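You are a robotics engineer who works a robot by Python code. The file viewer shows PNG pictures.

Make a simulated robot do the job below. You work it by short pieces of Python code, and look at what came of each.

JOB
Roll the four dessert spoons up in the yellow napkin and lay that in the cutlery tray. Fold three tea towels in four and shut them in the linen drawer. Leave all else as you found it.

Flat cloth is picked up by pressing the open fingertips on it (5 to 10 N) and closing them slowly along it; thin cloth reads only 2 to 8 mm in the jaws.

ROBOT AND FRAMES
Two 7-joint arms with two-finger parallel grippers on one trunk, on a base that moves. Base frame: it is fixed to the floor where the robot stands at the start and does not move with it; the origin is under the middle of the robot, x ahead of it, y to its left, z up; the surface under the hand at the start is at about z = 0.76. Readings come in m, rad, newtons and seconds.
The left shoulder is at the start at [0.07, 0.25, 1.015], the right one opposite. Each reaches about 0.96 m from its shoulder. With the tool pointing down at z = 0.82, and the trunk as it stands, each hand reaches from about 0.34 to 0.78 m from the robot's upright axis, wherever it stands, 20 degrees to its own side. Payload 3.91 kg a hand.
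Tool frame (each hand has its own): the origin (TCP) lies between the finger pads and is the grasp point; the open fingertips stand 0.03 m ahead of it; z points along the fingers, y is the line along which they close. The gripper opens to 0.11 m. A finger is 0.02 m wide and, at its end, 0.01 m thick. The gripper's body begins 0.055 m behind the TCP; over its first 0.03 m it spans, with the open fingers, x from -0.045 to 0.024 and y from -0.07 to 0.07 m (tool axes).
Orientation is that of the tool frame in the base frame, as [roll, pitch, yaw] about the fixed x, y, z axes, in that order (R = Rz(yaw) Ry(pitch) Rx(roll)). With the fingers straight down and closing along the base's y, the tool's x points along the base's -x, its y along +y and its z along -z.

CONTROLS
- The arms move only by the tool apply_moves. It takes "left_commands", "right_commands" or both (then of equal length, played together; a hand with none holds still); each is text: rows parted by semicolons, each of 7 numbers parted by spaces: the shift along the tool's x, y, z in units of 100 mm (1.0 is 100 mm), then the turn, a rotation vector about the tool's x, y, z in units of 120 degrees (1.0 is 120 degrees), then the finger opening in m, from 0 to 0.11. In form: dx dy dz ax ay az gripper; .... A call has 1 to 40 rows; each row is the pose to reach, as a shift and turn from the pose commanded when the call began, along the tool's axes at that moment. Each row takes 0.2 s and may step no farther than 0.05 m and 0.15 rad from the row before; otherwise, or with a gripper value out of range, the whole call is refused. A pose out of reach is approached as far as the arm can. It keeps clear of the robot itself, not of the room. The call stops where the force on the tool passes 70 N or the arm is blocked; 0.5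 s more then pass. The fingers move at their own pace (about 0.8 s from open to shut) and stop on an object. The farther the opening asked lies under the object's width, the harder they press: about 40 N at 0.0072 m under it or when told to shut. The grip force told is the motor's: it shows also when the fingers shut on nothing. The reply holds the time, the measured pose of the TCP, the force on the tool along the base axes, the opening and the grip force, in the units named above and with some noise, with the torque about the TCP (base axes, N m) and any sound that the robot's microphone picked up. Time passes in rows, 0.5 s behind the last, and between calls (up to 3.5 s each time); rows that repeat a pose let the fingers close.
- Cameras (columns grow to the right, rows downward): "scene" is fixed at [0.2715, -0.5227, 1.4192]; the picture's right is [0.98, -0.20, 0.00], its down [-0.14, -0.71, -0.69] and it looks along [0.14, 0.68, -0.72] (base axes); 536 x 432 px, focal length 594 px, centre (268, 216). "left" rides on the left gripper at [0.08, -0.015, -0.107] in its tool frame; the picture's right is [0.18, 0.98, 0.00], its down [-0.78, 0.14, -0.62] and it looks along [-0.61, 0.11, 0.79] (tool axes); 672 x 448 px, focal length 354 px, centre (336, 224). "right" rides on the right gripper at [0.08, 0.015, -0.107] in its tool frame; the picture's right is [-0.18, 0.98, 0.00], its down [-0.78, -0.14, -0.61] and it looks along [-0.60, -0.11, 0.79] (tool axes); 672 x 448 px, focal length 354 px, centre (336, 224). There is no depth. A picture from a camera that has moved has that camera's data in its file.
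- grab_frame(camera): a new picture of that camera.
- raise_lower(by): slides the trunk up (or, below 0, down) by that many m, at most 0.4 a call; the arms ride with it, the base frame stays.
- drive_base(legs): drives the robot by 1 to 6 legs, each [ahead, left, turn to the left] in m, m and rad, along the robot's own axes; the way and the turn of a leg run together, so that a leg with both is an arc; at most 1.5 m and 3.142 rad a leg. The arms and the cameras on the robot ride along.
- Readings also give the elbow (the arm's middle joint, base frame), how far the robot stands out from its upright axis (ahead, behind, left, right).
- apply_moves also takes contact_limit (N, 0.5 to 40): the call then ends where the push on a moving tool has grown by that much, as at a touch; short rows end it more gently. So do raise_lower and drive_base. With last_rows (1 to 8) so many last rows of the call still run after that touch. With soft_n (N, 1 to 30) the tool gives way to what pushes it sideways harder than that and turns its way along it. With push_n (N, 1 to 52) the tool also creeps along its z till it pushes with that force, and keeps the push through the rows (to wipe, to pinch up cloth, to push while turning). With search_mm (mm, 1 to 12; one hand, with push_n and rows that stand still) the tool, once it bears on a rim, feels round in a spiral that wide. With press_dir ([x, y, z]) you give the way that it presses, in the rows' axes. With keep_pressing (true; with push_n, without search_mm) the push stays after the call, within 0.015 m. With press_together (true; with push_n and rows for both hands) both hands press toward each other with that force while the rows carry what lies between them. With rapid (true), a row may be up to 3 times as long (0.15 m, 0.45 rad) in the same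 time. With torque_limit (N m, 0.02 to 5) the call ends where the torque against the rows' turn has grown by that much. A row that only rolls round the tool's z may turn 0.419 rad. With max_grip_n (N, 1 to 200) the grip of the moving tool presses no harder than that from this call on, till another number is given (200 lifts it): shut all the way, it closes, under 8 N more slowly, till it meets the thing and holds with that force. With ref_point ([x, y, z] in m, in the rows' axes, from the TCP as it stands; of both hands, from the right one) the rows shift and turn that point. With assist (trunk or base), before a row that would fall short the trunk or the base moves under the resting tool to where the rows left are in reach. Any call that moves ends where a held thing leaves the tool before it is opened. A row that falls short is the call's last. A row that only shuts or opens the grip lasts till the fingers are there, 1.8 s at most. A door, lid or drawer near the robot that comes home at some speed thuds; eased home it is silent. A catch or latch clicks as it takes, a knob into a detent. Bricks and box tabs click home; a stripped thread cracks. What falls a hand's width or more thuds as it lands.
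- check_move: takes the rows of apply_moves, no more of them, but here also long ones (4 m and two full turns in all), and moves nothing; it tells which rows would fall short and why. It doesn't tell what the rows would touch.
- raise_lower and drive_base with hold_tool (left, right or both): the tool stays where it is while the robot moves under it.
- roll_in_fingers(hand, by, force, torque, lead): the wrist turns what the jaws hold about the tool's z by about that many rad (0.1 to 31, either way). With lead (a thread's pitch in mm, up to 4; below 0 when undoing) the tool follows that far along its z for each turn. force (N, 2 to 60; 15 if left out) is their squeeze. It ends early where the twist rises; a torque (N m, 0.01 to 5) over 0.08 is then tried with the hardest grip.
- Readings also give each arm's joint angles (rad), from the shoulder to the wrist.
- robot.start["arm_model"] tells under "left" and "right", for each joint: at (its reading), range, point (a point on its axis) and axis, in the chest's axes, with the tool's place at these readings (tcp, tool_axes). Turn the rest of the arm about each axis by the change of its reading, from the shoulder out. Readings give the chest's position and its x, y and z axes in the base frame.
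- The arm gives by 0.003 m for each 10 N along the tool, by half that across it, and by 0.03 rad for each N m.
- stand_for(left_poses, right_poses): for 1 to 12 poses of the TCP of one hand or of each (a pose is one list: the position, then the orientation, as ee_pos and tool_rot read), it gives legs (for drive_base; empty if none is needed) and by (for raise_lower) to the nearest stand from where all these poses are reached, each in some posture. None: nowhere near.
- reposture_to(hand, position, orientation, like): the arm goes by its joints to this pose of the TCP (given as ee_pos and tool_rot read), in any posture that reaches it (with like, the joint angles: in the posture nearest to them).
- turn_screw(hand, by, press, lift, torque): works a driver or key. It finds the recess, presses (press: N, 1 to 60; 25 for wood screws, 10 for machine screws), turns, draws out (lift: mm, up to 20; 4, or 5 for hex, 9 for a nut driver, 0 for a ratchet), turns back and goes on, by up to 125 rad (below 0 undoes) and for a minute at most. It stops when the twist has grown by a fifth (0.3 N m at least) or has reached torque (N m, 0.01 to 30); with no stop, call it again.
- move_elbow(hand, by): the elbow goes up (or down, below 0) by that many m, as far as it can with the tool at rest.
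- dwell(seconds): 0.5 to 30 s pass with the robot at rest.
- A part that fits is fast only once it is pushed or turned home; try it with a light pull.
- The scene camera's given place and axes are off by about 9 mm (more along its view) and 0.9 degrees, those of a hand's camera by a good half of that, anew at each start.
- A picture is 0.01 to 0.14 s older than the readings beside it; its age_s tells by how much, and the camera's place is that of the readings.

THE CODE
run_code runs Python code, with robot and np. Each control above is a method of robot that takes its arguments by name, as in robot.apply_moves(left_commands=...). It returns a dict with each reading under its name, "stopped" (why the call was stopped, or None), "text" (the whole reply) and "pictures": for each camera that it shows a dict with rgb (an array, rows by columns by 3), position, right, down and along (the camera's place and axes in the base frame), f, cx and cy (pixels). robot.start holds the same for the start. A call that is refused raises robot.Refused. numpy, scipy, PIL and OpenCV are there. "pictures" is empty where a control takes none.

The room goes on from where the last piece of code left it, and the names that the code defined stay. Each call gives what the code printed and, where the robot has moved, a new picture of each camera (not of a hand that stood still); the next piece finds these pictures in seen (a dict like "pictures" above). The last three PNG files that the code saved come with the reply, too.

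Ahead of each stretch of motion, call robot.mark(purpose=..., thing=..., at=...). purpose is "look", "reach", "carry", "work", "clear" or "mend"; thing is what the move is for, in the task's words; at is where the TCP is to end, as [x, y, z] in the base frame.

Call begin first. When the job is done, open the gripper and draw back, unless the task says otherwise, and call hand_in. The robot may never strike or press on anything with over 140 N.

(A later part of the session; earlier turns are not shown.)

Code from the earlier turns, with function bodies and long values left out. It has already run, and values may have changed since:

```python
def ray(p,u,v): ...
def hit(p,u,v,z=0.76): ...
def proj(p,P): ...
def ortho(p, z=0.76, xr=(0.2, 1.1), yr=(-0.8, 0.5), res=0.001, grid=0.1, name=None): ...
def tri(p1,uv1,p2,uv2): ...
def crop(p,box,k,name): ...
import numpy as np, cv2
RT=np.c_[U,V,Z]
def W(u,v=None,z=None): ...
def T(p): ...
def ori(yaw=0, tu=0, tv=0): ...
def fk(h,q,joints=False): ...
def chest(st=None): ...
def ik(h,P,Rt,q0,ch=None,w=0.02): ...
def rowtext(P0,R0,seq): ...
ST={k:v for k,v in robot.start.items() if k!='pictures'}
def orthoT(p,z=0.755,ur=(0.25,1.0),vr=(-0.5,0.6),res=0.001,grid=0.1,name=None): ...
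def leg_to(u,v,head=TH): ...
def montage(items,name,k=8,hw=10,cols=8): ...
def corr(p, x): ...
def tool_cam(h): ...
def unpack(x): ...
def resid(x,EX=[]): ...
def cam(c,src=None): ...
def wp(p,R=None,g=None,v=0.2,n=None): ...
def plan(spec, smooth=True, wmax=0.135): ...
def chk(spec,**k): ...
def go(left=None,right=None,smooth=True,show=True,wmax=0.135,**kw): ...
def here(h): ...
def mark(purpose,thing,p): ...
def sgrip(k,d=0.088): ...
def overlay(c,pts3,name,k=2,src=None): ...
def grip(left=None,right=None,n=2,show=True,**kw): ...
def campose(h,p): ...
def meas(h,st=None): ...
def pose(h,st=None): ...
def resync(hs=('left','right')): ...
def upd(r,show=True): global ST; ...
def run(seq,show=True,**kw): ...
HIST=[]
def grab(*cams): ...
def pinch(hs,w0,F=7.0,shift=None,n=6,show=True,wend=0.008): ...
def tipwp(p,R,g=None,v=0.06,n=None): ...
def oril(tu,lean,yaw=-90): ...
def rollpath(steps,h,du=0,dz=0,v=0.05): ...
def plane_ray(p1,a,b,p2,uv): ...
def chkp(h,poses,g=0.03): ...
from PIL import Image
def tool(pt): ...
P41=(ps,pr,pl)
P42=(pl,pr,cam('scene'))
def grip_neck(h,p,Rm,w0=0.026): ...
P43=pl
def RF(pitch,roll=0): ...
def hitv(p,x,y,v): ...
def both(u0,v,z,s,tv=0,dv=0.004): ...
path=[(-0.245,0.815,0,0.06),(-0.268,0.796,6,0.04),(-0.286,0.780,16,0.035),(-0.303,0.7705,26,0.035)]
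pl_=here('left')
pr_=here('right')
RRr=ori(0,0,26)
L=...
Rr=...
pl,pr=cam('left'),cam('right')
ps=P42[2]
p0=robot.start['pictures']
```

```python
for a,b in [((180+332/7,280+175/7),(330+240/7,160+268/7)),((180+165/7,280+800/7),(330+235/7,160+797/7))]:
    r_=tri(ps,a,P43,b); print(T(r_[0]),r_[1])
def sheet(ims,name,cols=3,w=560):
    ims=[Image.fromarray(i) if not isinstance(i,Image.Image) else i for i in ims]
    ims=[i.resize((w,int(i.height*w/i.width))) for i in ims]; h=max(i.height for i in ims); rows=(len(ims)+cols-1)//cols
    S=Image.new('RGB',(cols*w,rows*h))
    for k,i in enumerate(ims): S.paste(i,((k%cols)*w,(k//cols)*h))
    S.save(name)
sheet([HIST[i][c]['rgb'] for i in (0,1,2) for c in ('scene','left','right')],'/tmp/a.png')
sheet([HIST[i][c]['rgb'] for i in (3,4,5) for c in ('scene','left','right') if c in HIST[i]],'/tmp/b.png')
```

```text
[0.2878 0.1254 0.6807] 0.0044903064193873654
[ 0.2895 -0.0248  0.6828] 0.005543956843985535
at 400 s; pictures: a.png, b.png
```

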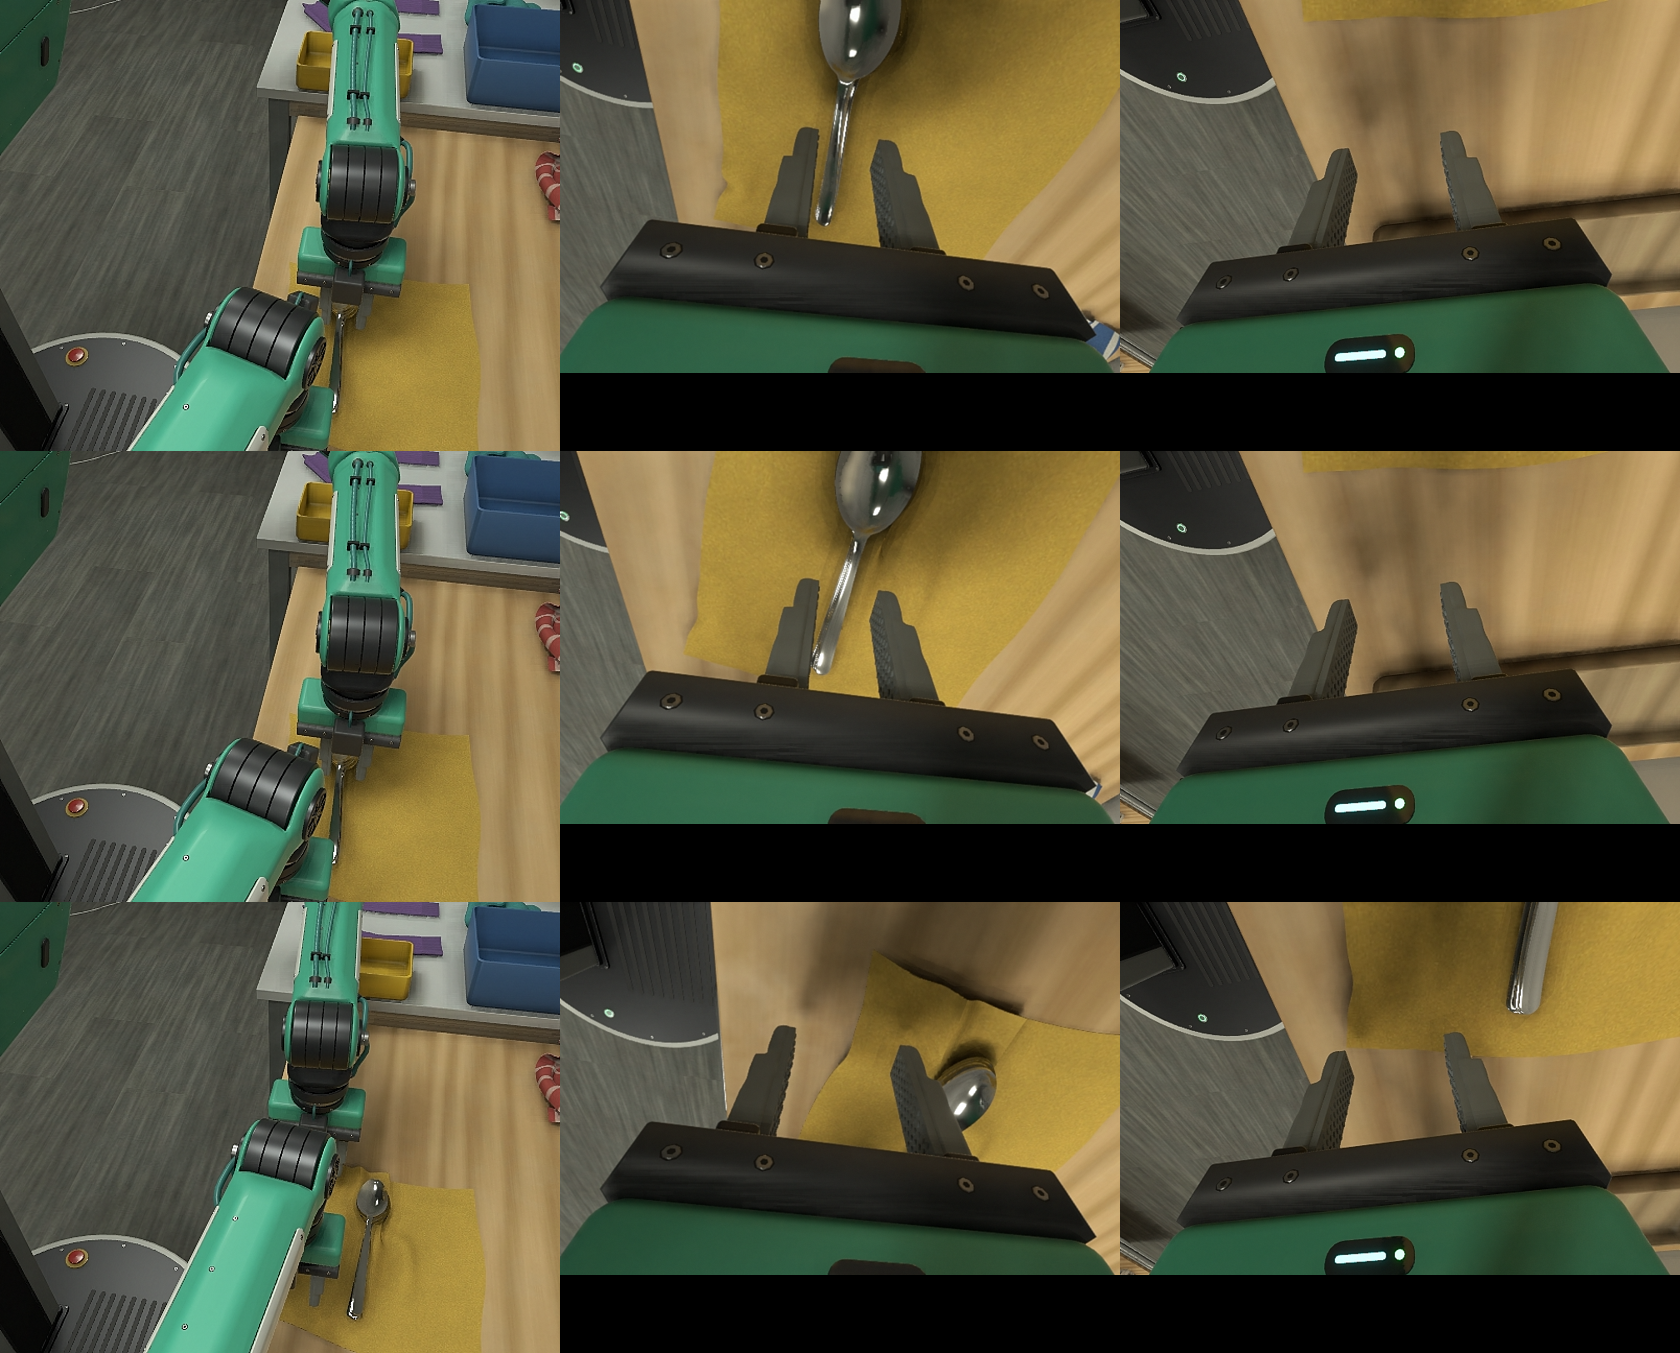

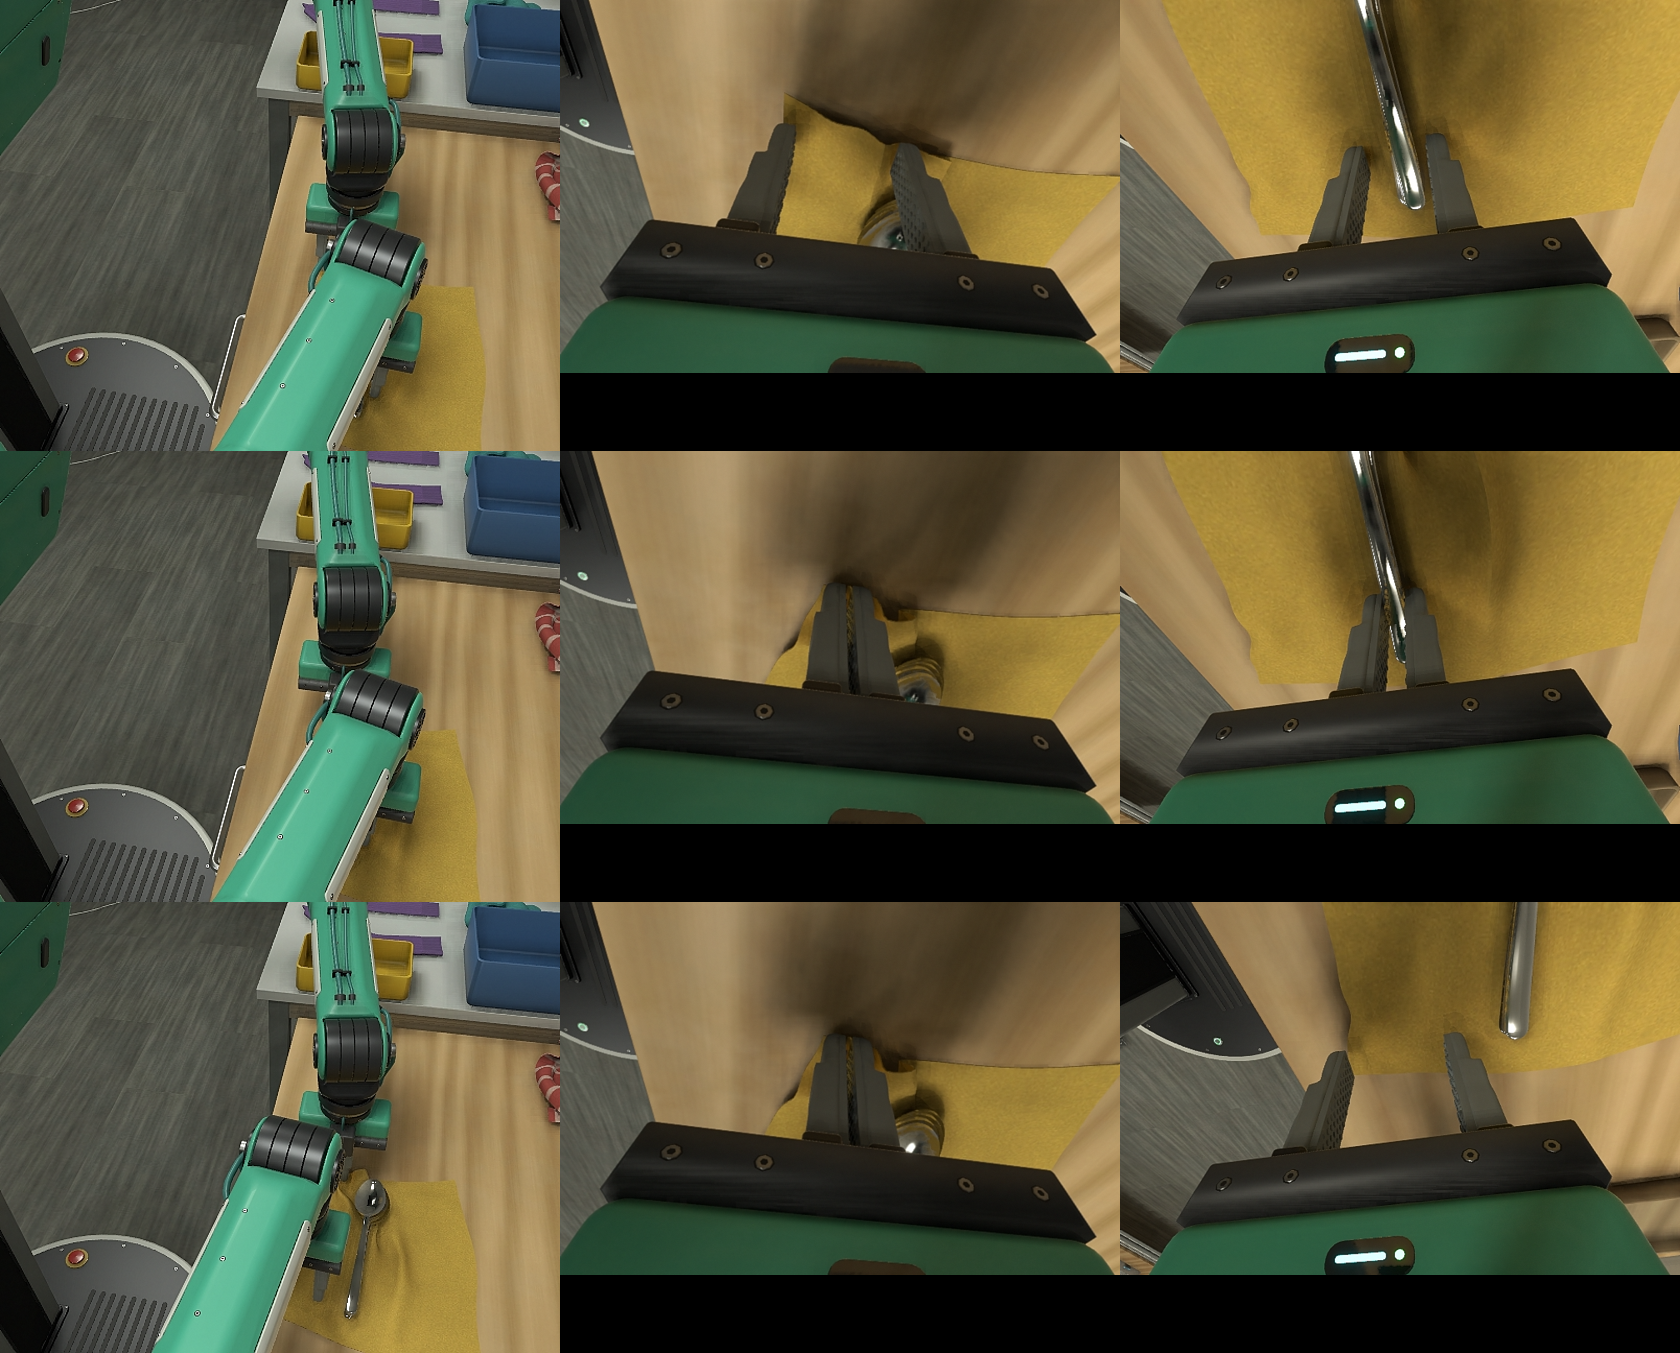

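```python
ims=[p0['left']['rgb'],p0['right']['rgb']]
for n in ['P1','P2','P3']:
    o=globals().get(n)
    if isinstance(o,dict):
        if 'rgb' in o: ims.append(o['rgb'])
        else: ims+= [o[c]['rgb'] for c in ('left','right') if c in o]
    elif isinstance(o,(tuple,list)): ims+=[x['rgb'] for x in o]
print(len(ims))
sheet(ims[:6],'/tmp/a.png',cols=2,w=672)
```

```text
8
at 400 s; pictures: a.png
```

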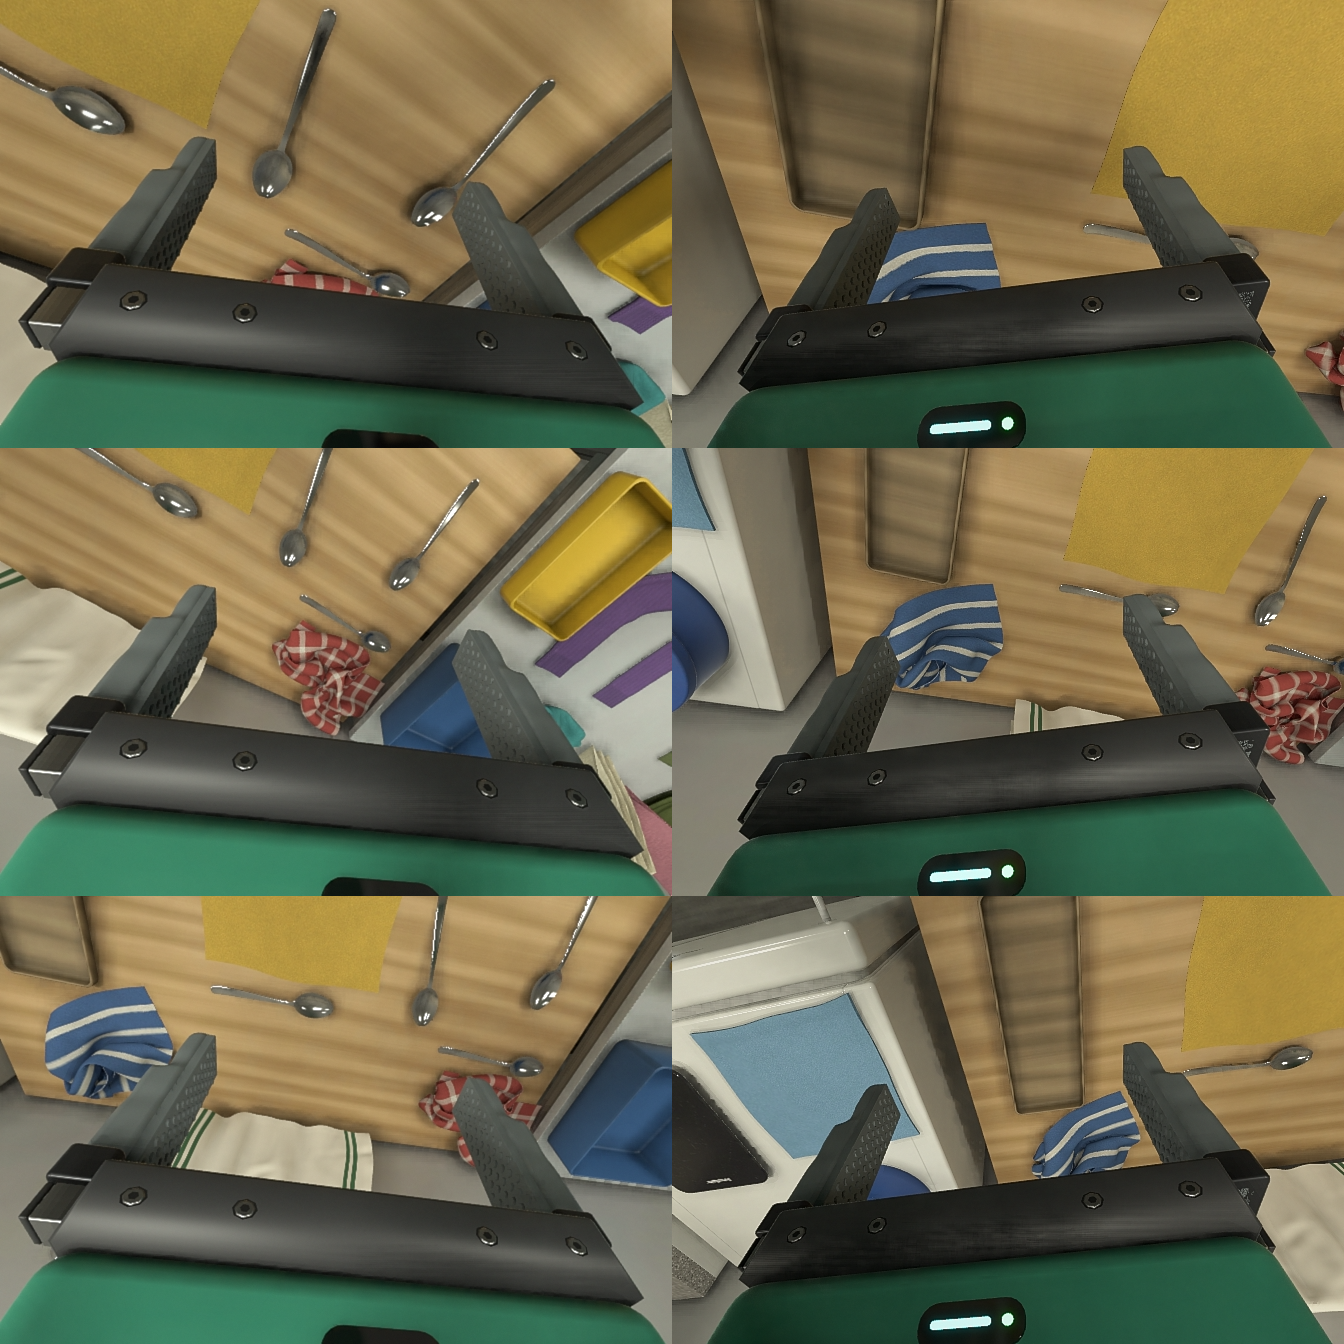

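```python
mark('look','tea towels',[0.42,0.0,1.05])
L=[wp([0.57,-0.10,0.99],ori(-120,8),0.06),wp([0.55,0.10,1.05],ori(-50,20),0.06),wp([0.55,0.15,1.05],ori(-10,25),0.06)]
Rr=[wp([0.38,-0.29,0.97],ori(0,10),0.06),wp([0.43,-0.21,1.03],ori(0,30),0.06),wp([0.46,-0.19,1.04],ori(0,40),0.06)]
chk({'left':L,'right':Rr})
```

```text
24 rows: every row is in reach
at 400 s; pictures: scene
```

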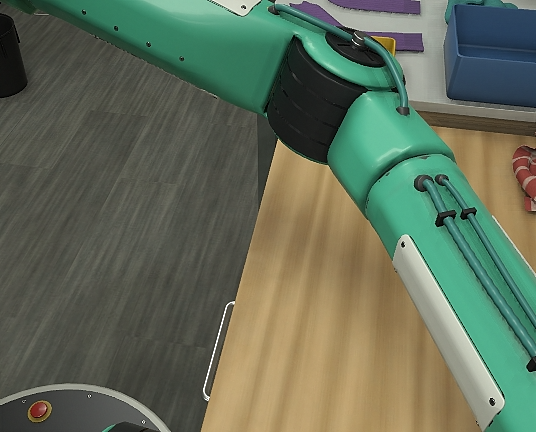

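```python
go(left=L,right=Rr)
grab('left','right'); P50=(cam('left'),cam('right'))
r=robot.drive_base(legs=[leg_to(-0.06,0.05)]); upd(r); resync()
print(ST['robot x, y, heading'],T(np.array(ST['chest position'])),r['stopped'])
grab('left','right','scene'); P51=(cam('left'),cam('right'))
sheet([P50[0]['rgb'],P50[1]['rgb']],'/tmp/a.png',cols=2,w=672)
```

```text
L uvz [0.5501 0.1502 1.0483] zdir [ 0.42 -0.   -0.91] yaw -11 w 0.0602 gf 0.0 F [ 0.6 -0.2 -0.5] q [ 1.    0.92 -0.9   2.07  1.   -1.65  0.74]
R uvz [ 0.4611 -0.1896  1.0399] zdir [ 0.64  0.   -0.77] yaw -0 w 0.06 gf 0.0 F [0.  0.4 0. ] q [ 1.41  0.53 -1.57  2.31 -2.42  1.73 -1.43]
L uvz [0.521  0.3218 1.0482] zdir [ 0.42 -0.   -0.91] yaw -11 w 0.0602 gf 0.0 F [0.  0.5 0.2] q [ 1.    0.92 -0.9   2.07  1.   -1.65  0.74]
R uvz [ 0.4294 -0.02    1.0391] zdir [ 0.64 -0.   -0.77] yaw -0 w 0.06 gf 0.0 F [-0.2 -0.1  1.3] q [ 1.41  0.53 -1.58  2.31 -2.42  1.73 -1.42]
[-0.0394, 0.0686, -0.374] [-0.0565  0.0487  1.2353] None
at 408 s; pictures: scene, right, left, a.png
```

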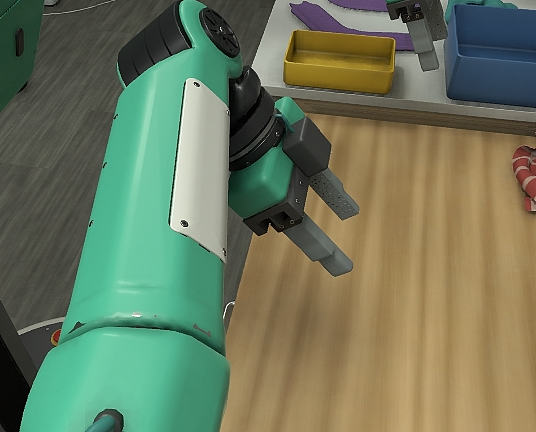

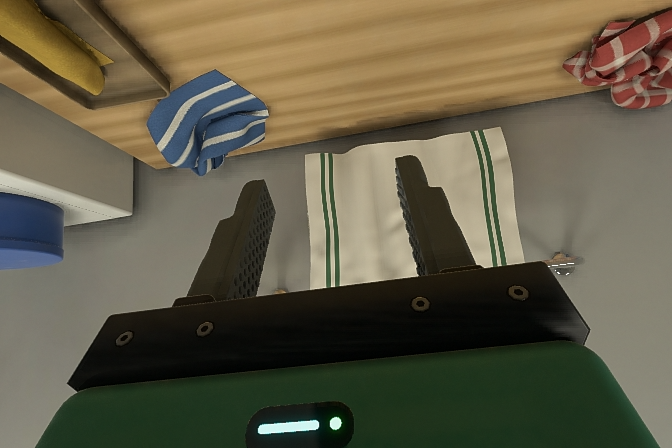

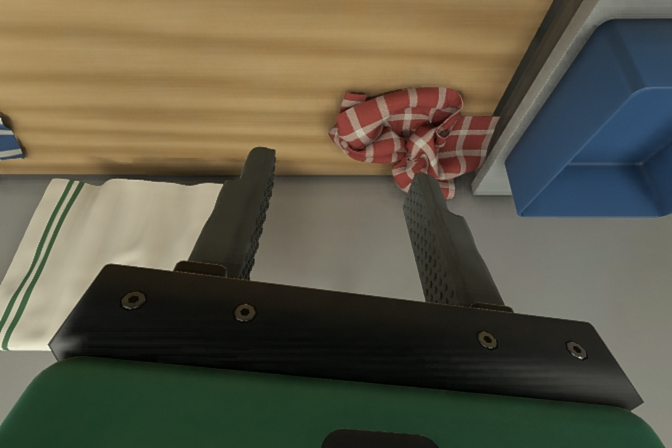

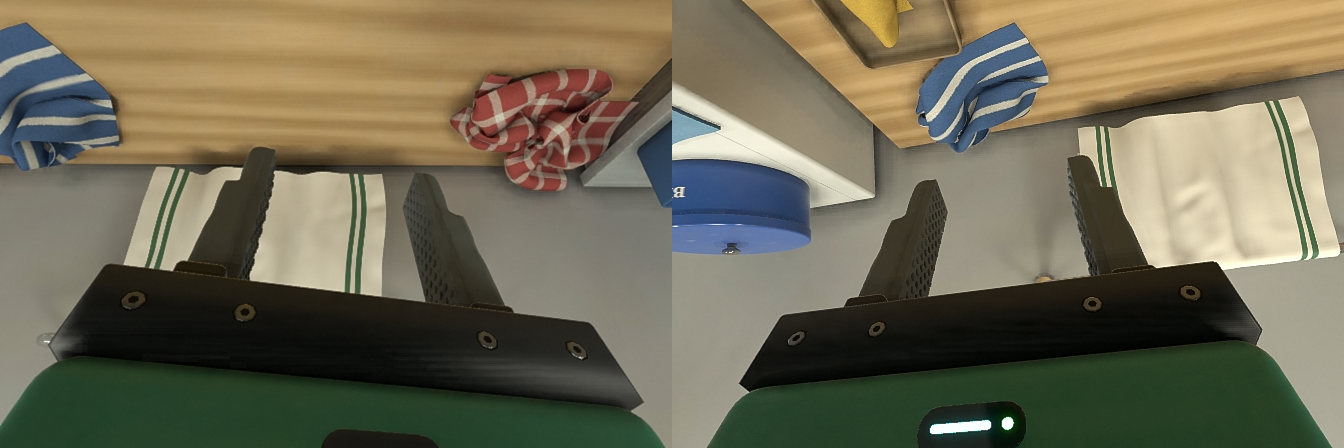

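```python
crop(P50[0],(440,50,650,205),6,'/tmp/a.png')
crop(P51[0],(315,70,515,215),6,'/tmp/b.png')
crop(P51[1],(130,55,420,290),4,'/tmp/c.png')
for a,b in [((P50[0],(156,167)),(P51[1],(305,154))),((P50[0],(383,174)),(P51[1],(500,127))),((P50[1],(668,254)),(P51[1],(523,262)))]:
    r_=tri(a[0],a[1],b[0],b[1]); print(T(r_[0]),r_[1])
```

```text
[ 0.8394 -0.1078  0.8156] 3.098472267232198e-05
[0.8442 0.2121 0.8233] 0.003338492294176113
[0.8329 0.1927 1.0491] 0.016311442469528356
at 408 s; pictures: a.png, b.png, c.png
```

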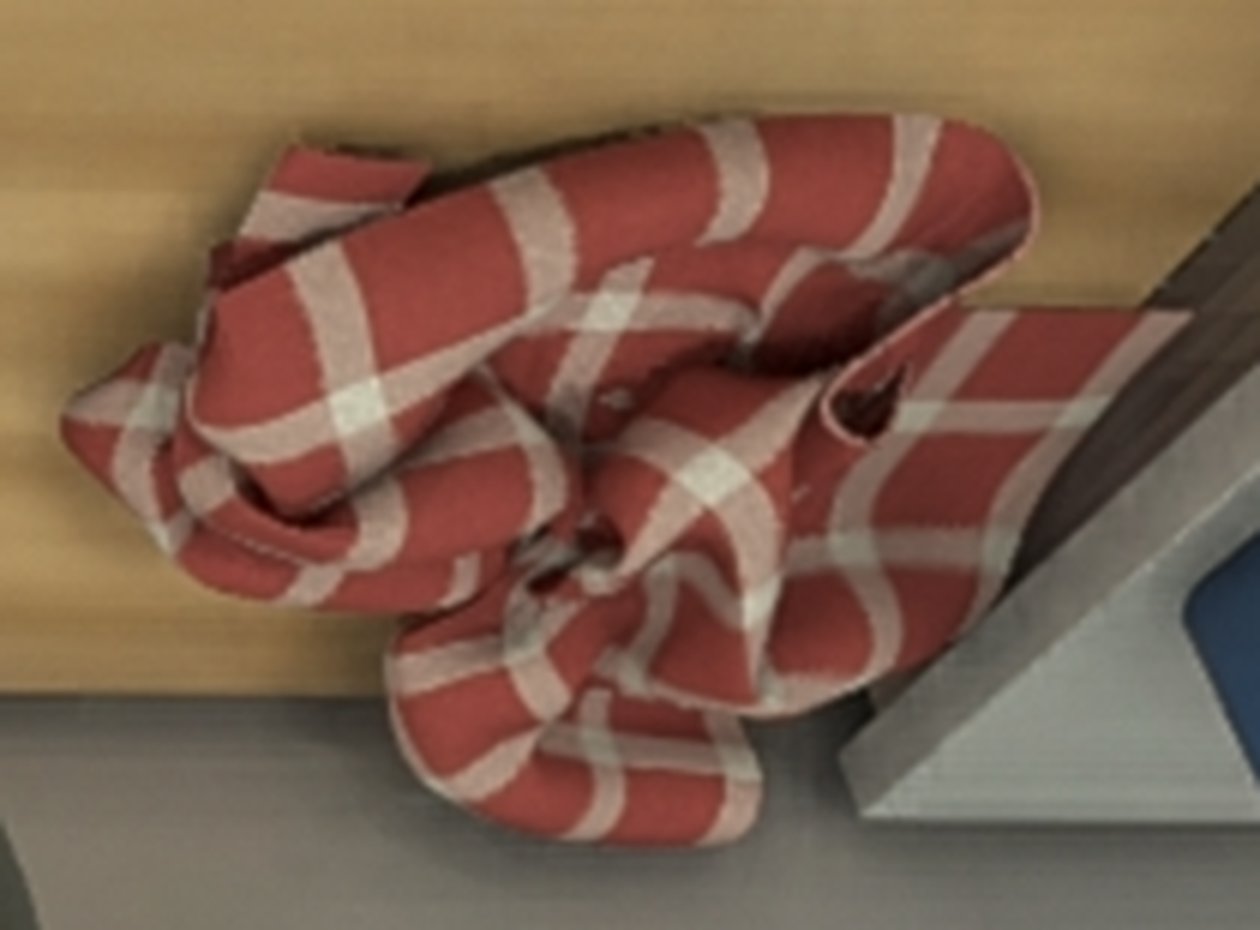

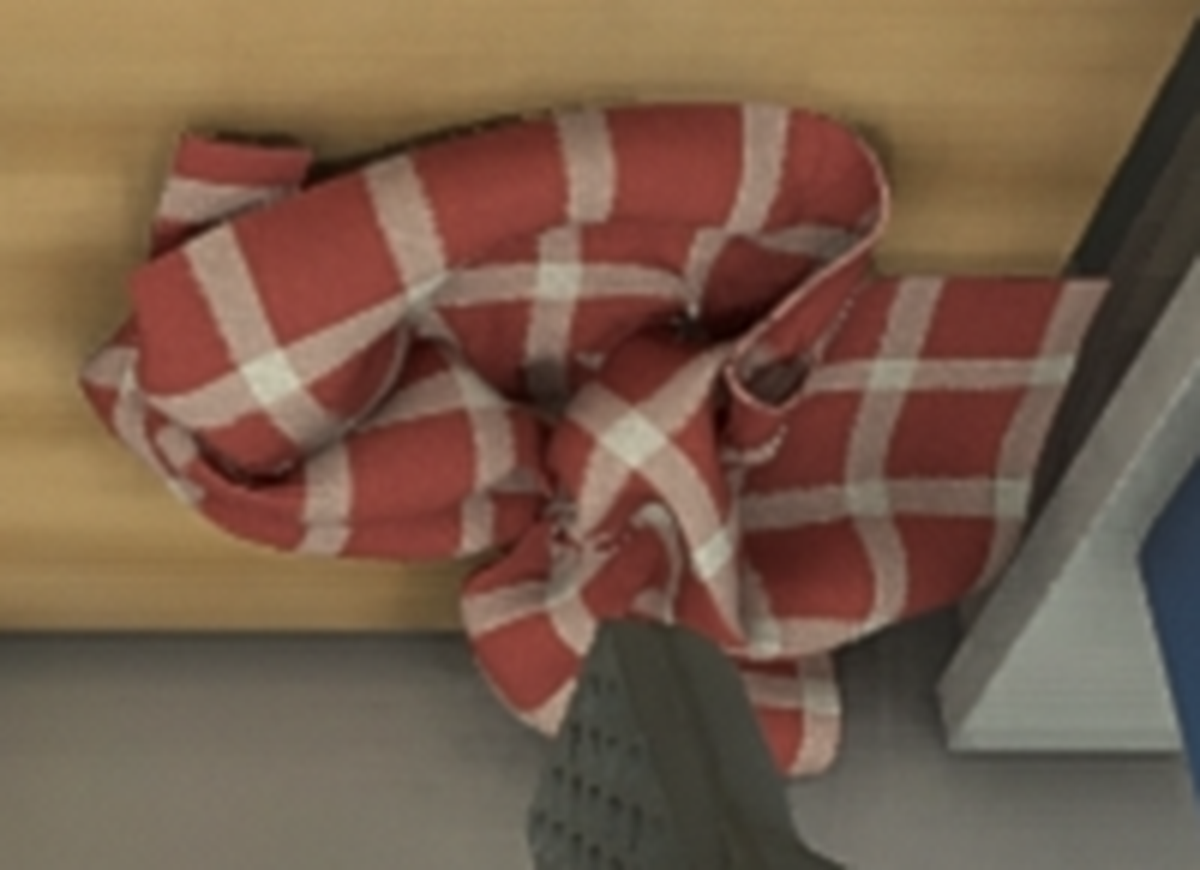

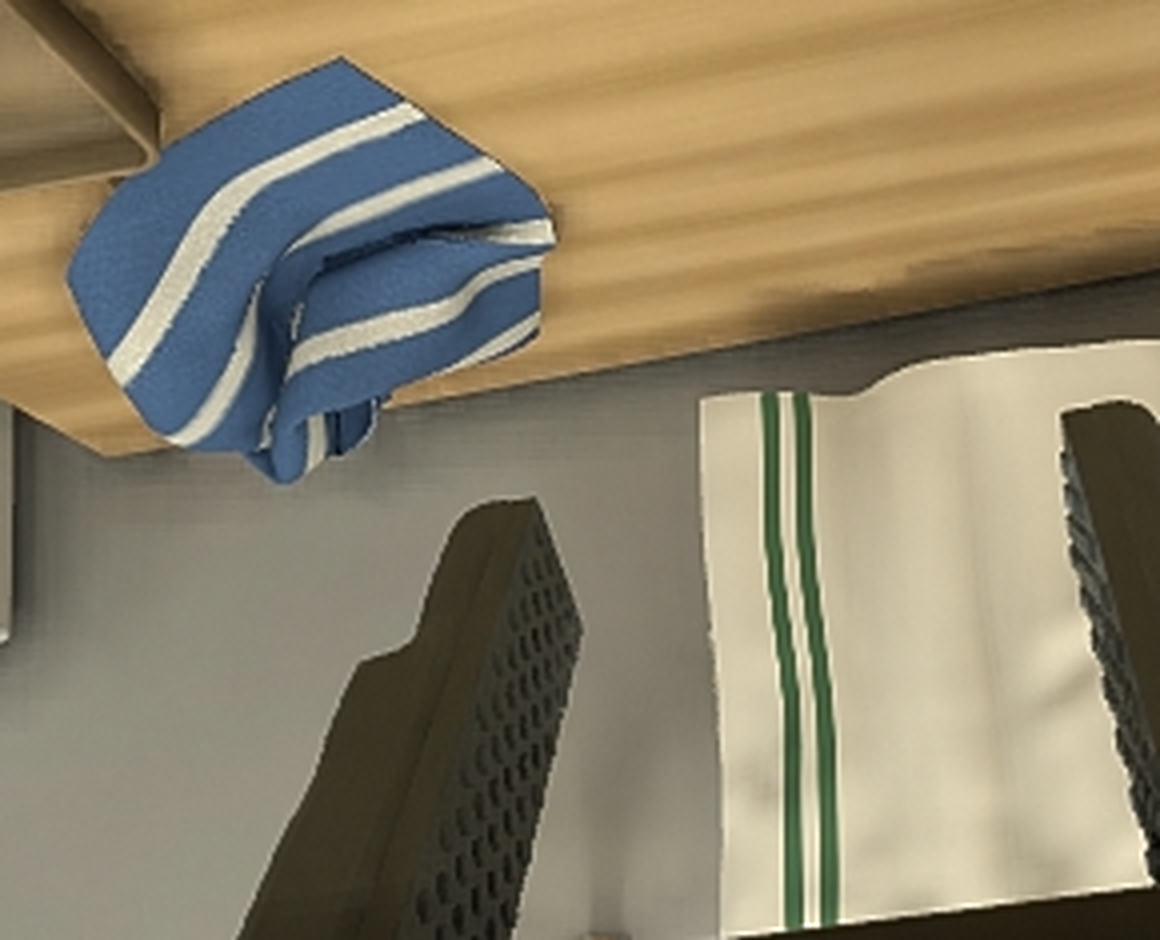

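```python
BAR=np.array([0.2885,0.045,0.682])
def barpose(u,tu,depth=0.012,v=None):
    Rm=ori(-90,tu); z=T(Rm[:,2]); b=np.array([u,BAR[1] if v is None else v,BAR[2]])
    return b+(depth-0.03)*z,Rm
p1,R1=barpose(BAR[0],35,-0.04); p2,R2=barpose(BAR[0],35)
Rr=[wp([0.36,-0.01,0.93],ori(-40,37),0.04),wp([0.262,0.03,0.81],ori(-80,35),0.03),wp(p1,R1,0.03,v=0.15)]
chk({'right':Rr+[wp(p2,R2)]+[wp(*barpose(u,tu)) for u,tu in [(0.2,25),(0.1,10),(0.02,0)]]})
chk({'right':Rr+[wp(p2,R2)]+[wp(*barpose(u,tu)) for u,tu in [(0.2,25),(0.1,10),(0.05,0)]]})
```

```text
25 rows: every row is in reach
25 rows: every row is in reach
at 408 s; pictures: scene
```

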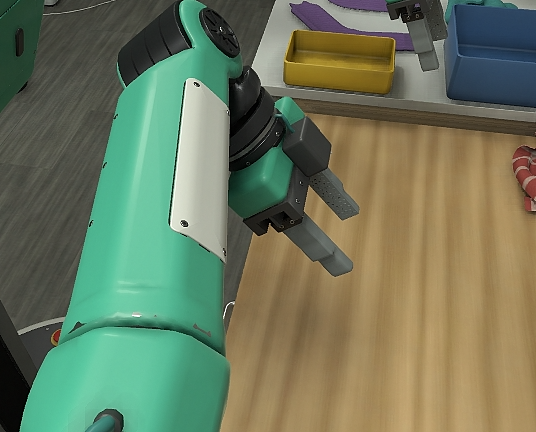

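```python
mark('reach','linen drawer handle',p2)
go(right=Rr)
grab('right','scene'); pr=cam('right'); P52=pr
pts=[W([BAR[0],v,BAR[2]]) for v in (-0.02,0.02,0.06,0.10,0.12)]
overlay('right',pts,'/tmp/a.png')
```

```text
R uvz [0.2483 0.0453 0.7381] zdir [ 0.58 -0.   -0.82] yaw -90 w 0.0302 gf 0.0 F [1.1 0.7 0.2] q [ 1.07  0.09 -2.29  2.04 -2.86  1.66  0.77]
at 412 s; pictures: scene, right, a.png
```

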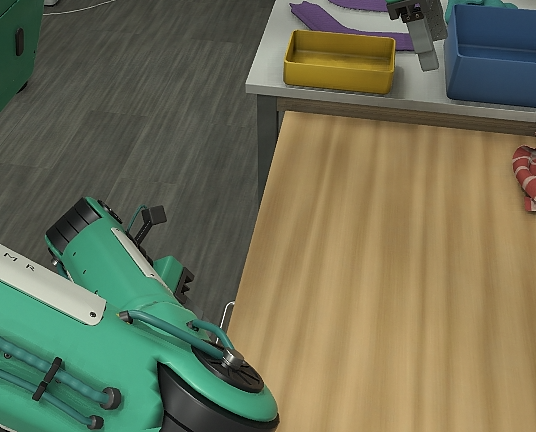

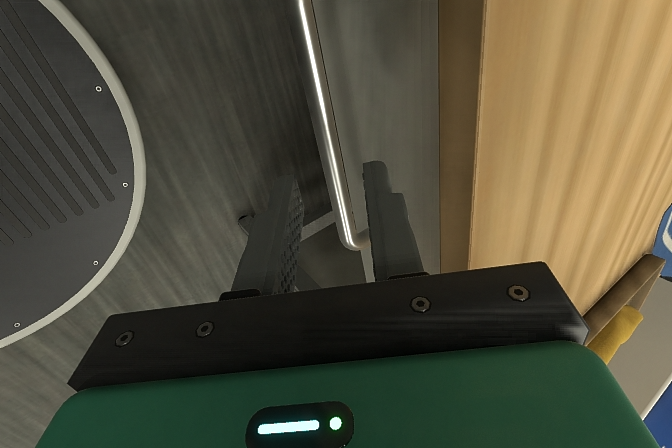

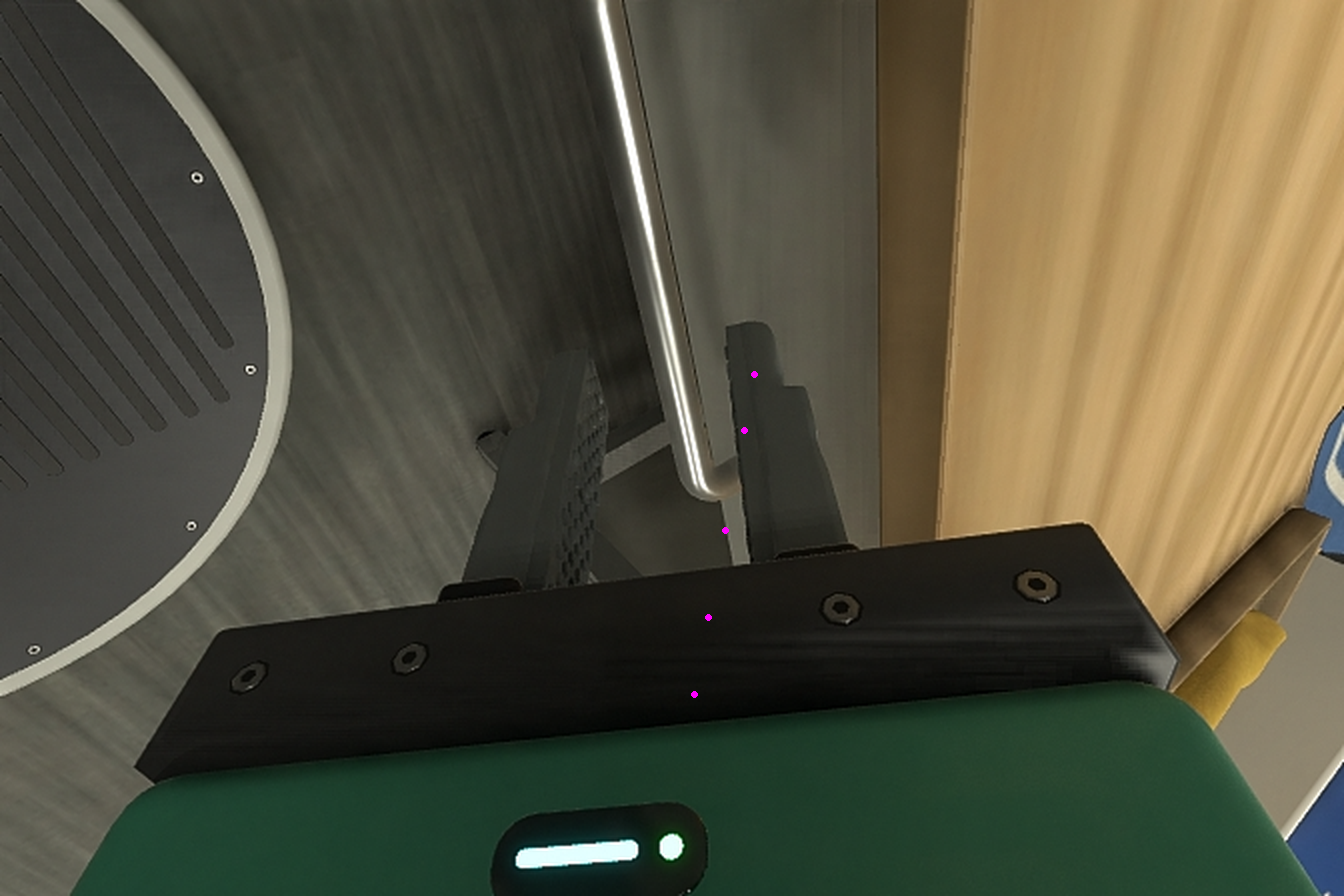

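```python
print([np.round(proj(pr,W([BAR[0],v,BAR[2]])),1) for v in (-0.02,0.02,0.06,0.10)])
ps=P42[2]
for uv in [(180+320/7,280+230/7),(180+175/7,280+740/7)]:
    x=plane_ray(pr,(305,5),(348,232),ps,uv); print(T(x) if not isinstance(x,tuple) else T(x[0]))
for uv in [(330+232/7,160+330/7),(330+230/7,160+750/7)]:
    x=plane_ray(pr,(305,5),(348,232),P43,uv); print(T(x) if not isinstance(x,tuple) else T(x[0]))
def hitu(p,x,y,u):
    o=T(np.array(p['position'])); d=T(np.array(ray(p,x,y))); return o+d*(u-o[0])/d[0]
print('table lower edge',hitu(pr,439,100,0.312),'top',hitu(pr,479,100,0.312))
print('front bottom',hitu(pr,365,275,0.325),hitu(pr,365,275,0.335))
crop(pr,(280,120,460,300),5,'/tmp/a.png')
```

```text
Traceback (most recent call last):
  File "code145", line 1, in <module>
    print([np.round(proj(pr,W([BAR[0],v,BAR[2]])),1) for v in (-0.02,0.02,0.06,0.10)])
           ~~~~~~~~^^^^^^^^^^^^^^^^^^^^^^^^^^^^^^^^^
ValueError: setting an array element with a sequence. The requested array has an inhomogeneous shape after 1 dimensions. The detected shape was (2,) + inhomogeneous part.
at 412 s; pictures: none, as the robot has not moved
```

```python
print([proj(pr,W([BAR[0],v,BAR[2]])) for v in (-0.02,0.02,0.06,0.10)])
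ps=P42[2]
for uv in [(180+320/7,280+230/7),(180+175/7,280+740/7)]:
    x=plane_ray(pr,(305,5),(348,232),ps,uv); print(T(x) if not isinstance(x,tuple) else T(x[0]))
for uv in [(330+232/7,160+330/7),(330+230/7,160+750/7)]:
    x=plane_ray(pr,(305,5),(348,232),P43,uv); print(T(x) if not isinstance(x,tuple) else T(x[0]))
def hitu(p,x,y,u):
    o=T(np.array(p['position'])); d=T(np.array(ray(p,x,y))); return o+d*(u-o[0])/d[0]
print('table lower edge',hitu(pr,439,100,0.312),'top',hitu(pr,479,100,0.312))
print('front bottom',hitu(pr,365,275,0.325),hitu(pr,365,275,0.335))
crop(pr,(280,120,460,300),5,'/tmp/a.png')
```

```text
[(array([354.3716, 235.2951]), np.float64(0.2373178059586141)), (array([344.4313, 185.162 ]), np.float64(0.21306794596031364)), (array([331.9377, 122.1517]), np.float64(0.1888180859620132)), (array([315.762 ,  40.5717]), np.float64(0.16456822596371273))]
[0.2865 0.1097 0.6821]
[ 0.285  -0.0113  0.6807]
[0.289  0.1086 0.6777]
[ 0.2913 -0.025   0.6693]
table lower edge [0.312  0.0731 0.7348] top [0.312  0.0766 0.7547]
front bottom [ 0.325  -0.1301  0.625 ] [ 0.335  -0.1504  0.6083]
at 412 s; pictures: a.png
```

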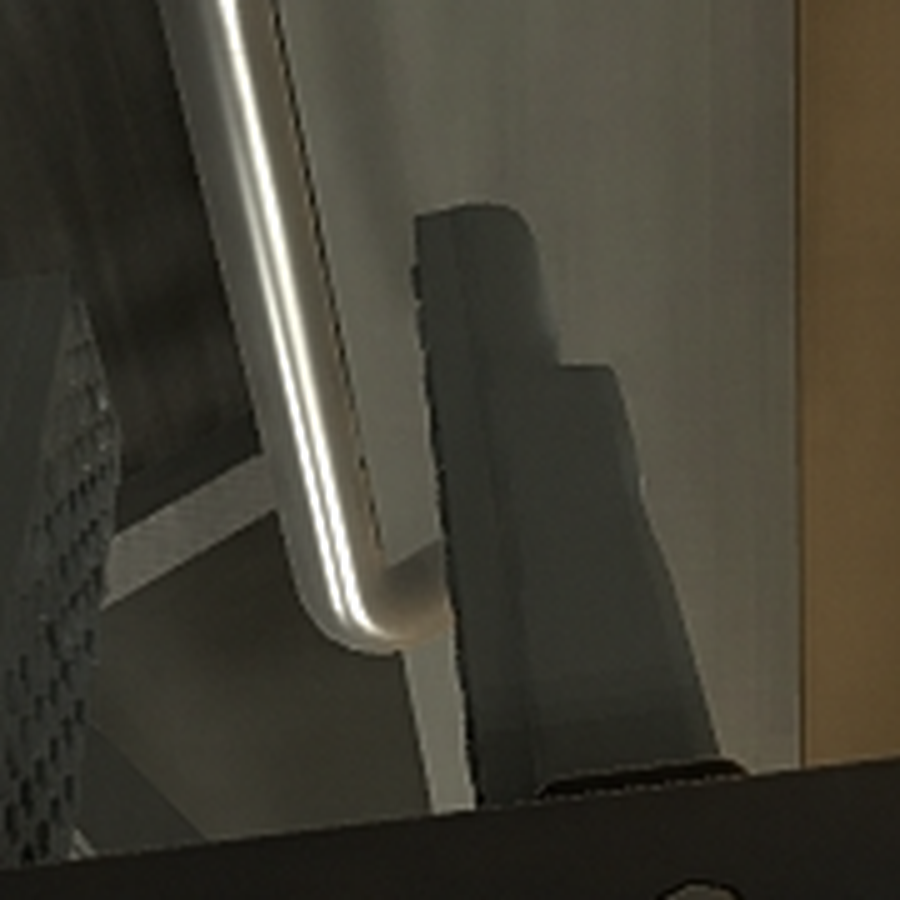

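```python
BAR=np.array([0.2865,0.047,0.680])
p2,R2=barpose(BAR[0],35)
r=go(right=[wp(p2,R2,0.03,v=0.05)],contact_limit=6)
assert not r['stopped']
go(right=[wp(p2,R2,0.014,n=1),wp(p2,R2,0.0,n=1),wp(p2,R2,0.0,n=2)],max_grip_n=25)
assert 0.006<ST['right_grip_width']<0.016
mark('work','linen drawer',barpose(0.04,0)[0])
r=go(right=[wp(*barpose(0.27,34),v=0.04),wp(*barpose(0.2,25),v=0.09),wp(*barpose(0.14,16),v=0.09)],soft_n=10)
grab('right','scene','left')
```

```text
R uvz [0.277  0.0481 0.6957] zdir [ 0.57 -0.01 -0.82] yaw -90 w 0.0302 gf 0.2 F [-0.3 -0.2  0.1] q [ 1.07  0.07 -2.34  1.9  -2.86  1.52  0.79]
R uvz [0.2764 0.0475 0.6951] zdir [ 0.58 -0.   -0.82] yaw -90 w 0.0115 gf 25.5 F [ 3.1 -2.1  2.3] q [ 1.07  0.07 -2.34  1.9  -2.87  1.52  0.79]
R uvz [0.134  0.0473 0.6975] zdir [ 0.28 -0.   -0.96] yaw -90 w 0.0115 gf 24.9 F [ 1.1 -2.2  2.4] q [ 0.93  0.07 -2.3   2.04 -2.72  1.54  0.8 ]
  ! off by right [-0.0011  0.0004 -0.0005] [-0.0053 -0.0026  0.0045]
at 418 s; pictures: scene, right
```

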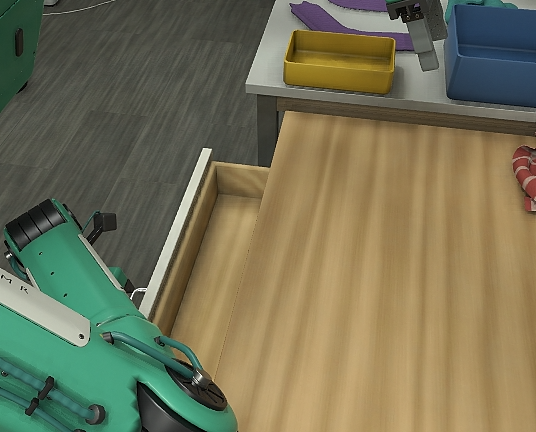

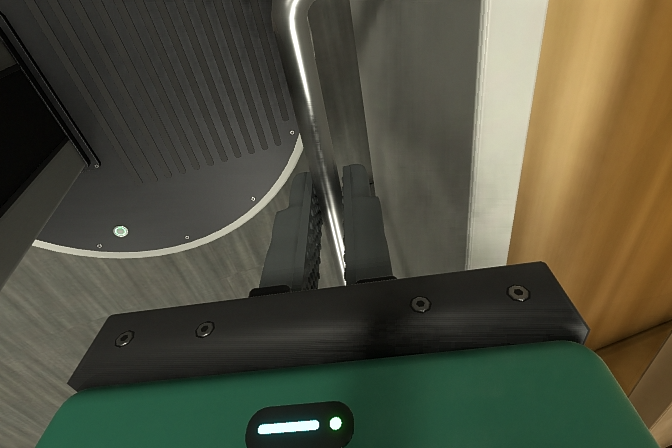

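```python
Rr=[wp(*barpose(0.07,7),v=0.06),wp(*barpose(0.005,0),v=0.06)]
chk({'right':Rr})
r=go(right=Rr,contact_limit=10)
grab('right','scene','left')
```

```text
12 rows: every row is in reach
R uvz [0.0048 0.0473 0.6993] zdir [-0. -0. -1.] yaw -90 w 0.0115 gf 24.6 F [ 2.6 -4.2  2. ] q [ 0.75  0.04 -2.32  2.08 -2.64  1.51  0.84]
at 424 s; pictures: scene, right
```

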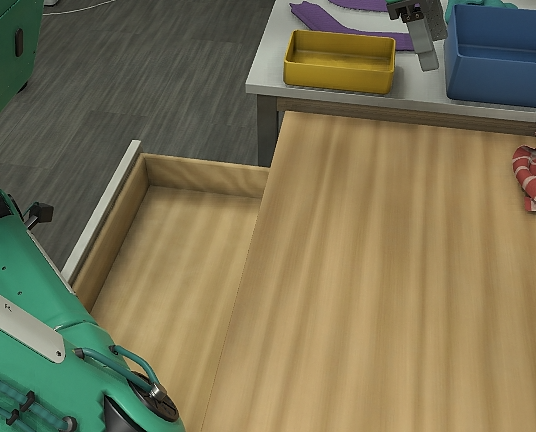

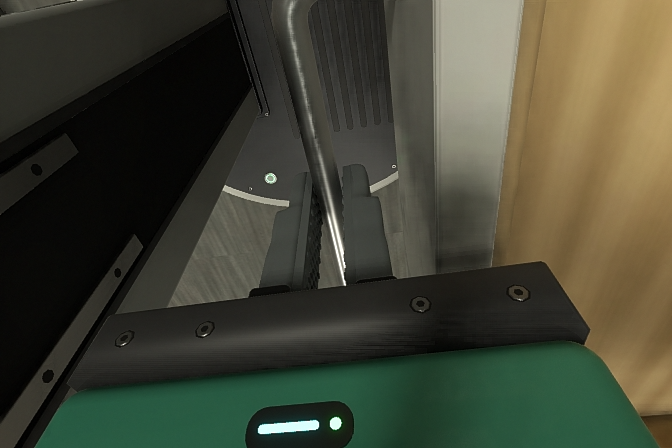

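```python
def oriv(d,x):
    d=np.array(d,float); d/=np.linalg.norm(d); x=np.array(x,float); x=x-d*(x@d); x/=np.linalg.norm(x)
    return RT@np.c_[x,np.cross(d,x),d]
for i,h in enumerate(HIST):
    if 'right' in h:
        q=T(np.array(h['right']['position']))
        if abs(q[2]-1.09)<0.03 and q[1]<-0.25: print(i,q)
RRc=oriv([0.55,0.72,-0.42],[0,0,1]); RLc=oriv([0.55,-0.72,-0.42],[0,0,1])
CR=np.array([0.839,-0.108,0.816]); CL=np.array([0.844,0.212,0.823])
gR=CR+[0.004,0.017,0.008]; gL=CL+[0.004,-0.017,0.008]
print(chkp('right',[([0.3,-0.1,0.9],ori(-90)),(gR-0.03*T(RRc[:,2]),RRc)]))
print(chkp('left',[([0.6,0.3,0.95],ori(-90,20,-20)),(gL-0.03*T(RLc[:,2]),RLc)]))
RLc2=oriv([0.55,-0.72,-0.42],[0,0,-1])
print(chkp('left',[([0.6,0.3,0.95],ori(0,20,-20)),(gL-0.03*T(RLc2[:,2]),RLc2)]))
```

```text
54 [ 0.4109 -0.29    1.0931]
right hand would fall short: row 2 (row 2: the arm is stretched; short by 0.012 m and 0.035 rad; the last pose is in reach with the trunk moved by -0.05 m; with assist the robot looks for a place from which the rows are in reach)
left hand would fall short: row 2 (row 2: the arm is stretched; short by 0.032 m and 0.436 rad; the last pose is in reach with the trunk moved by -0.05 m; with assist the robot looks for a place from which the rows are in reach)
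left hand would fall short: row 2 (row 2: the arm is stretched; short by 0.009 m and 0.035 rad; the last pose is in reach with the trunk moved by -0.05 m; with assist the robot looks for a place from which the rows are in reach)
at 424 s; pictures: scene
```

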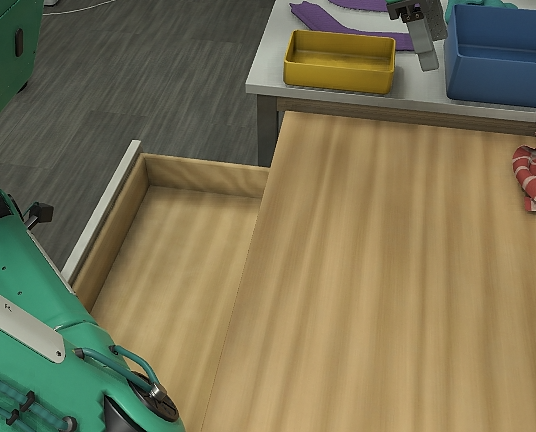

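```python
pq=cam('right',HIST[54]) if False else None
crop(HIST[54]['right'],(540,200,672,300),8,'/tmp/a.png')
crop(P41[2],(490,180,672,360),5,'/tmp/b.png')
for d in ([0.7,0.55,-0.45],[0.75,0.6,-0.3],[0.65,0.6,-0.5]):
    RRc=oriv(d,[0,0,1]); RLc=oriv([d[0],-d[1],d[2]],[0,0,1])
    print(d,chkp('right',[([0.3,-0.1,0.9],ori(-90)),(gR-0.03*T(RRc[:,2]),RRc)])[:120])
    print(d,chkp('left',[([0.55,0.3,1.0],ori(-90,20,0)),([0.62,0.3,0.95],ori(-170,25,-10)),(gL-0.03*T(RLc[:,2]),RLc)])[:200])
```

```text
[0.7, 0.55, -0.45] every row is in reach
[0.7, 0.55, -0.45] every row is in reach
[0.75, 0.6, -0.3] every row is in reach
[0.75, 0.6, -0.3] every row is in reach
[0.65, 0.6, -0.5] every row is in reach
[0.65, 0.6, -0.5] every row is in reach
at 424 s; pictures: scene, a.png, b.png
```

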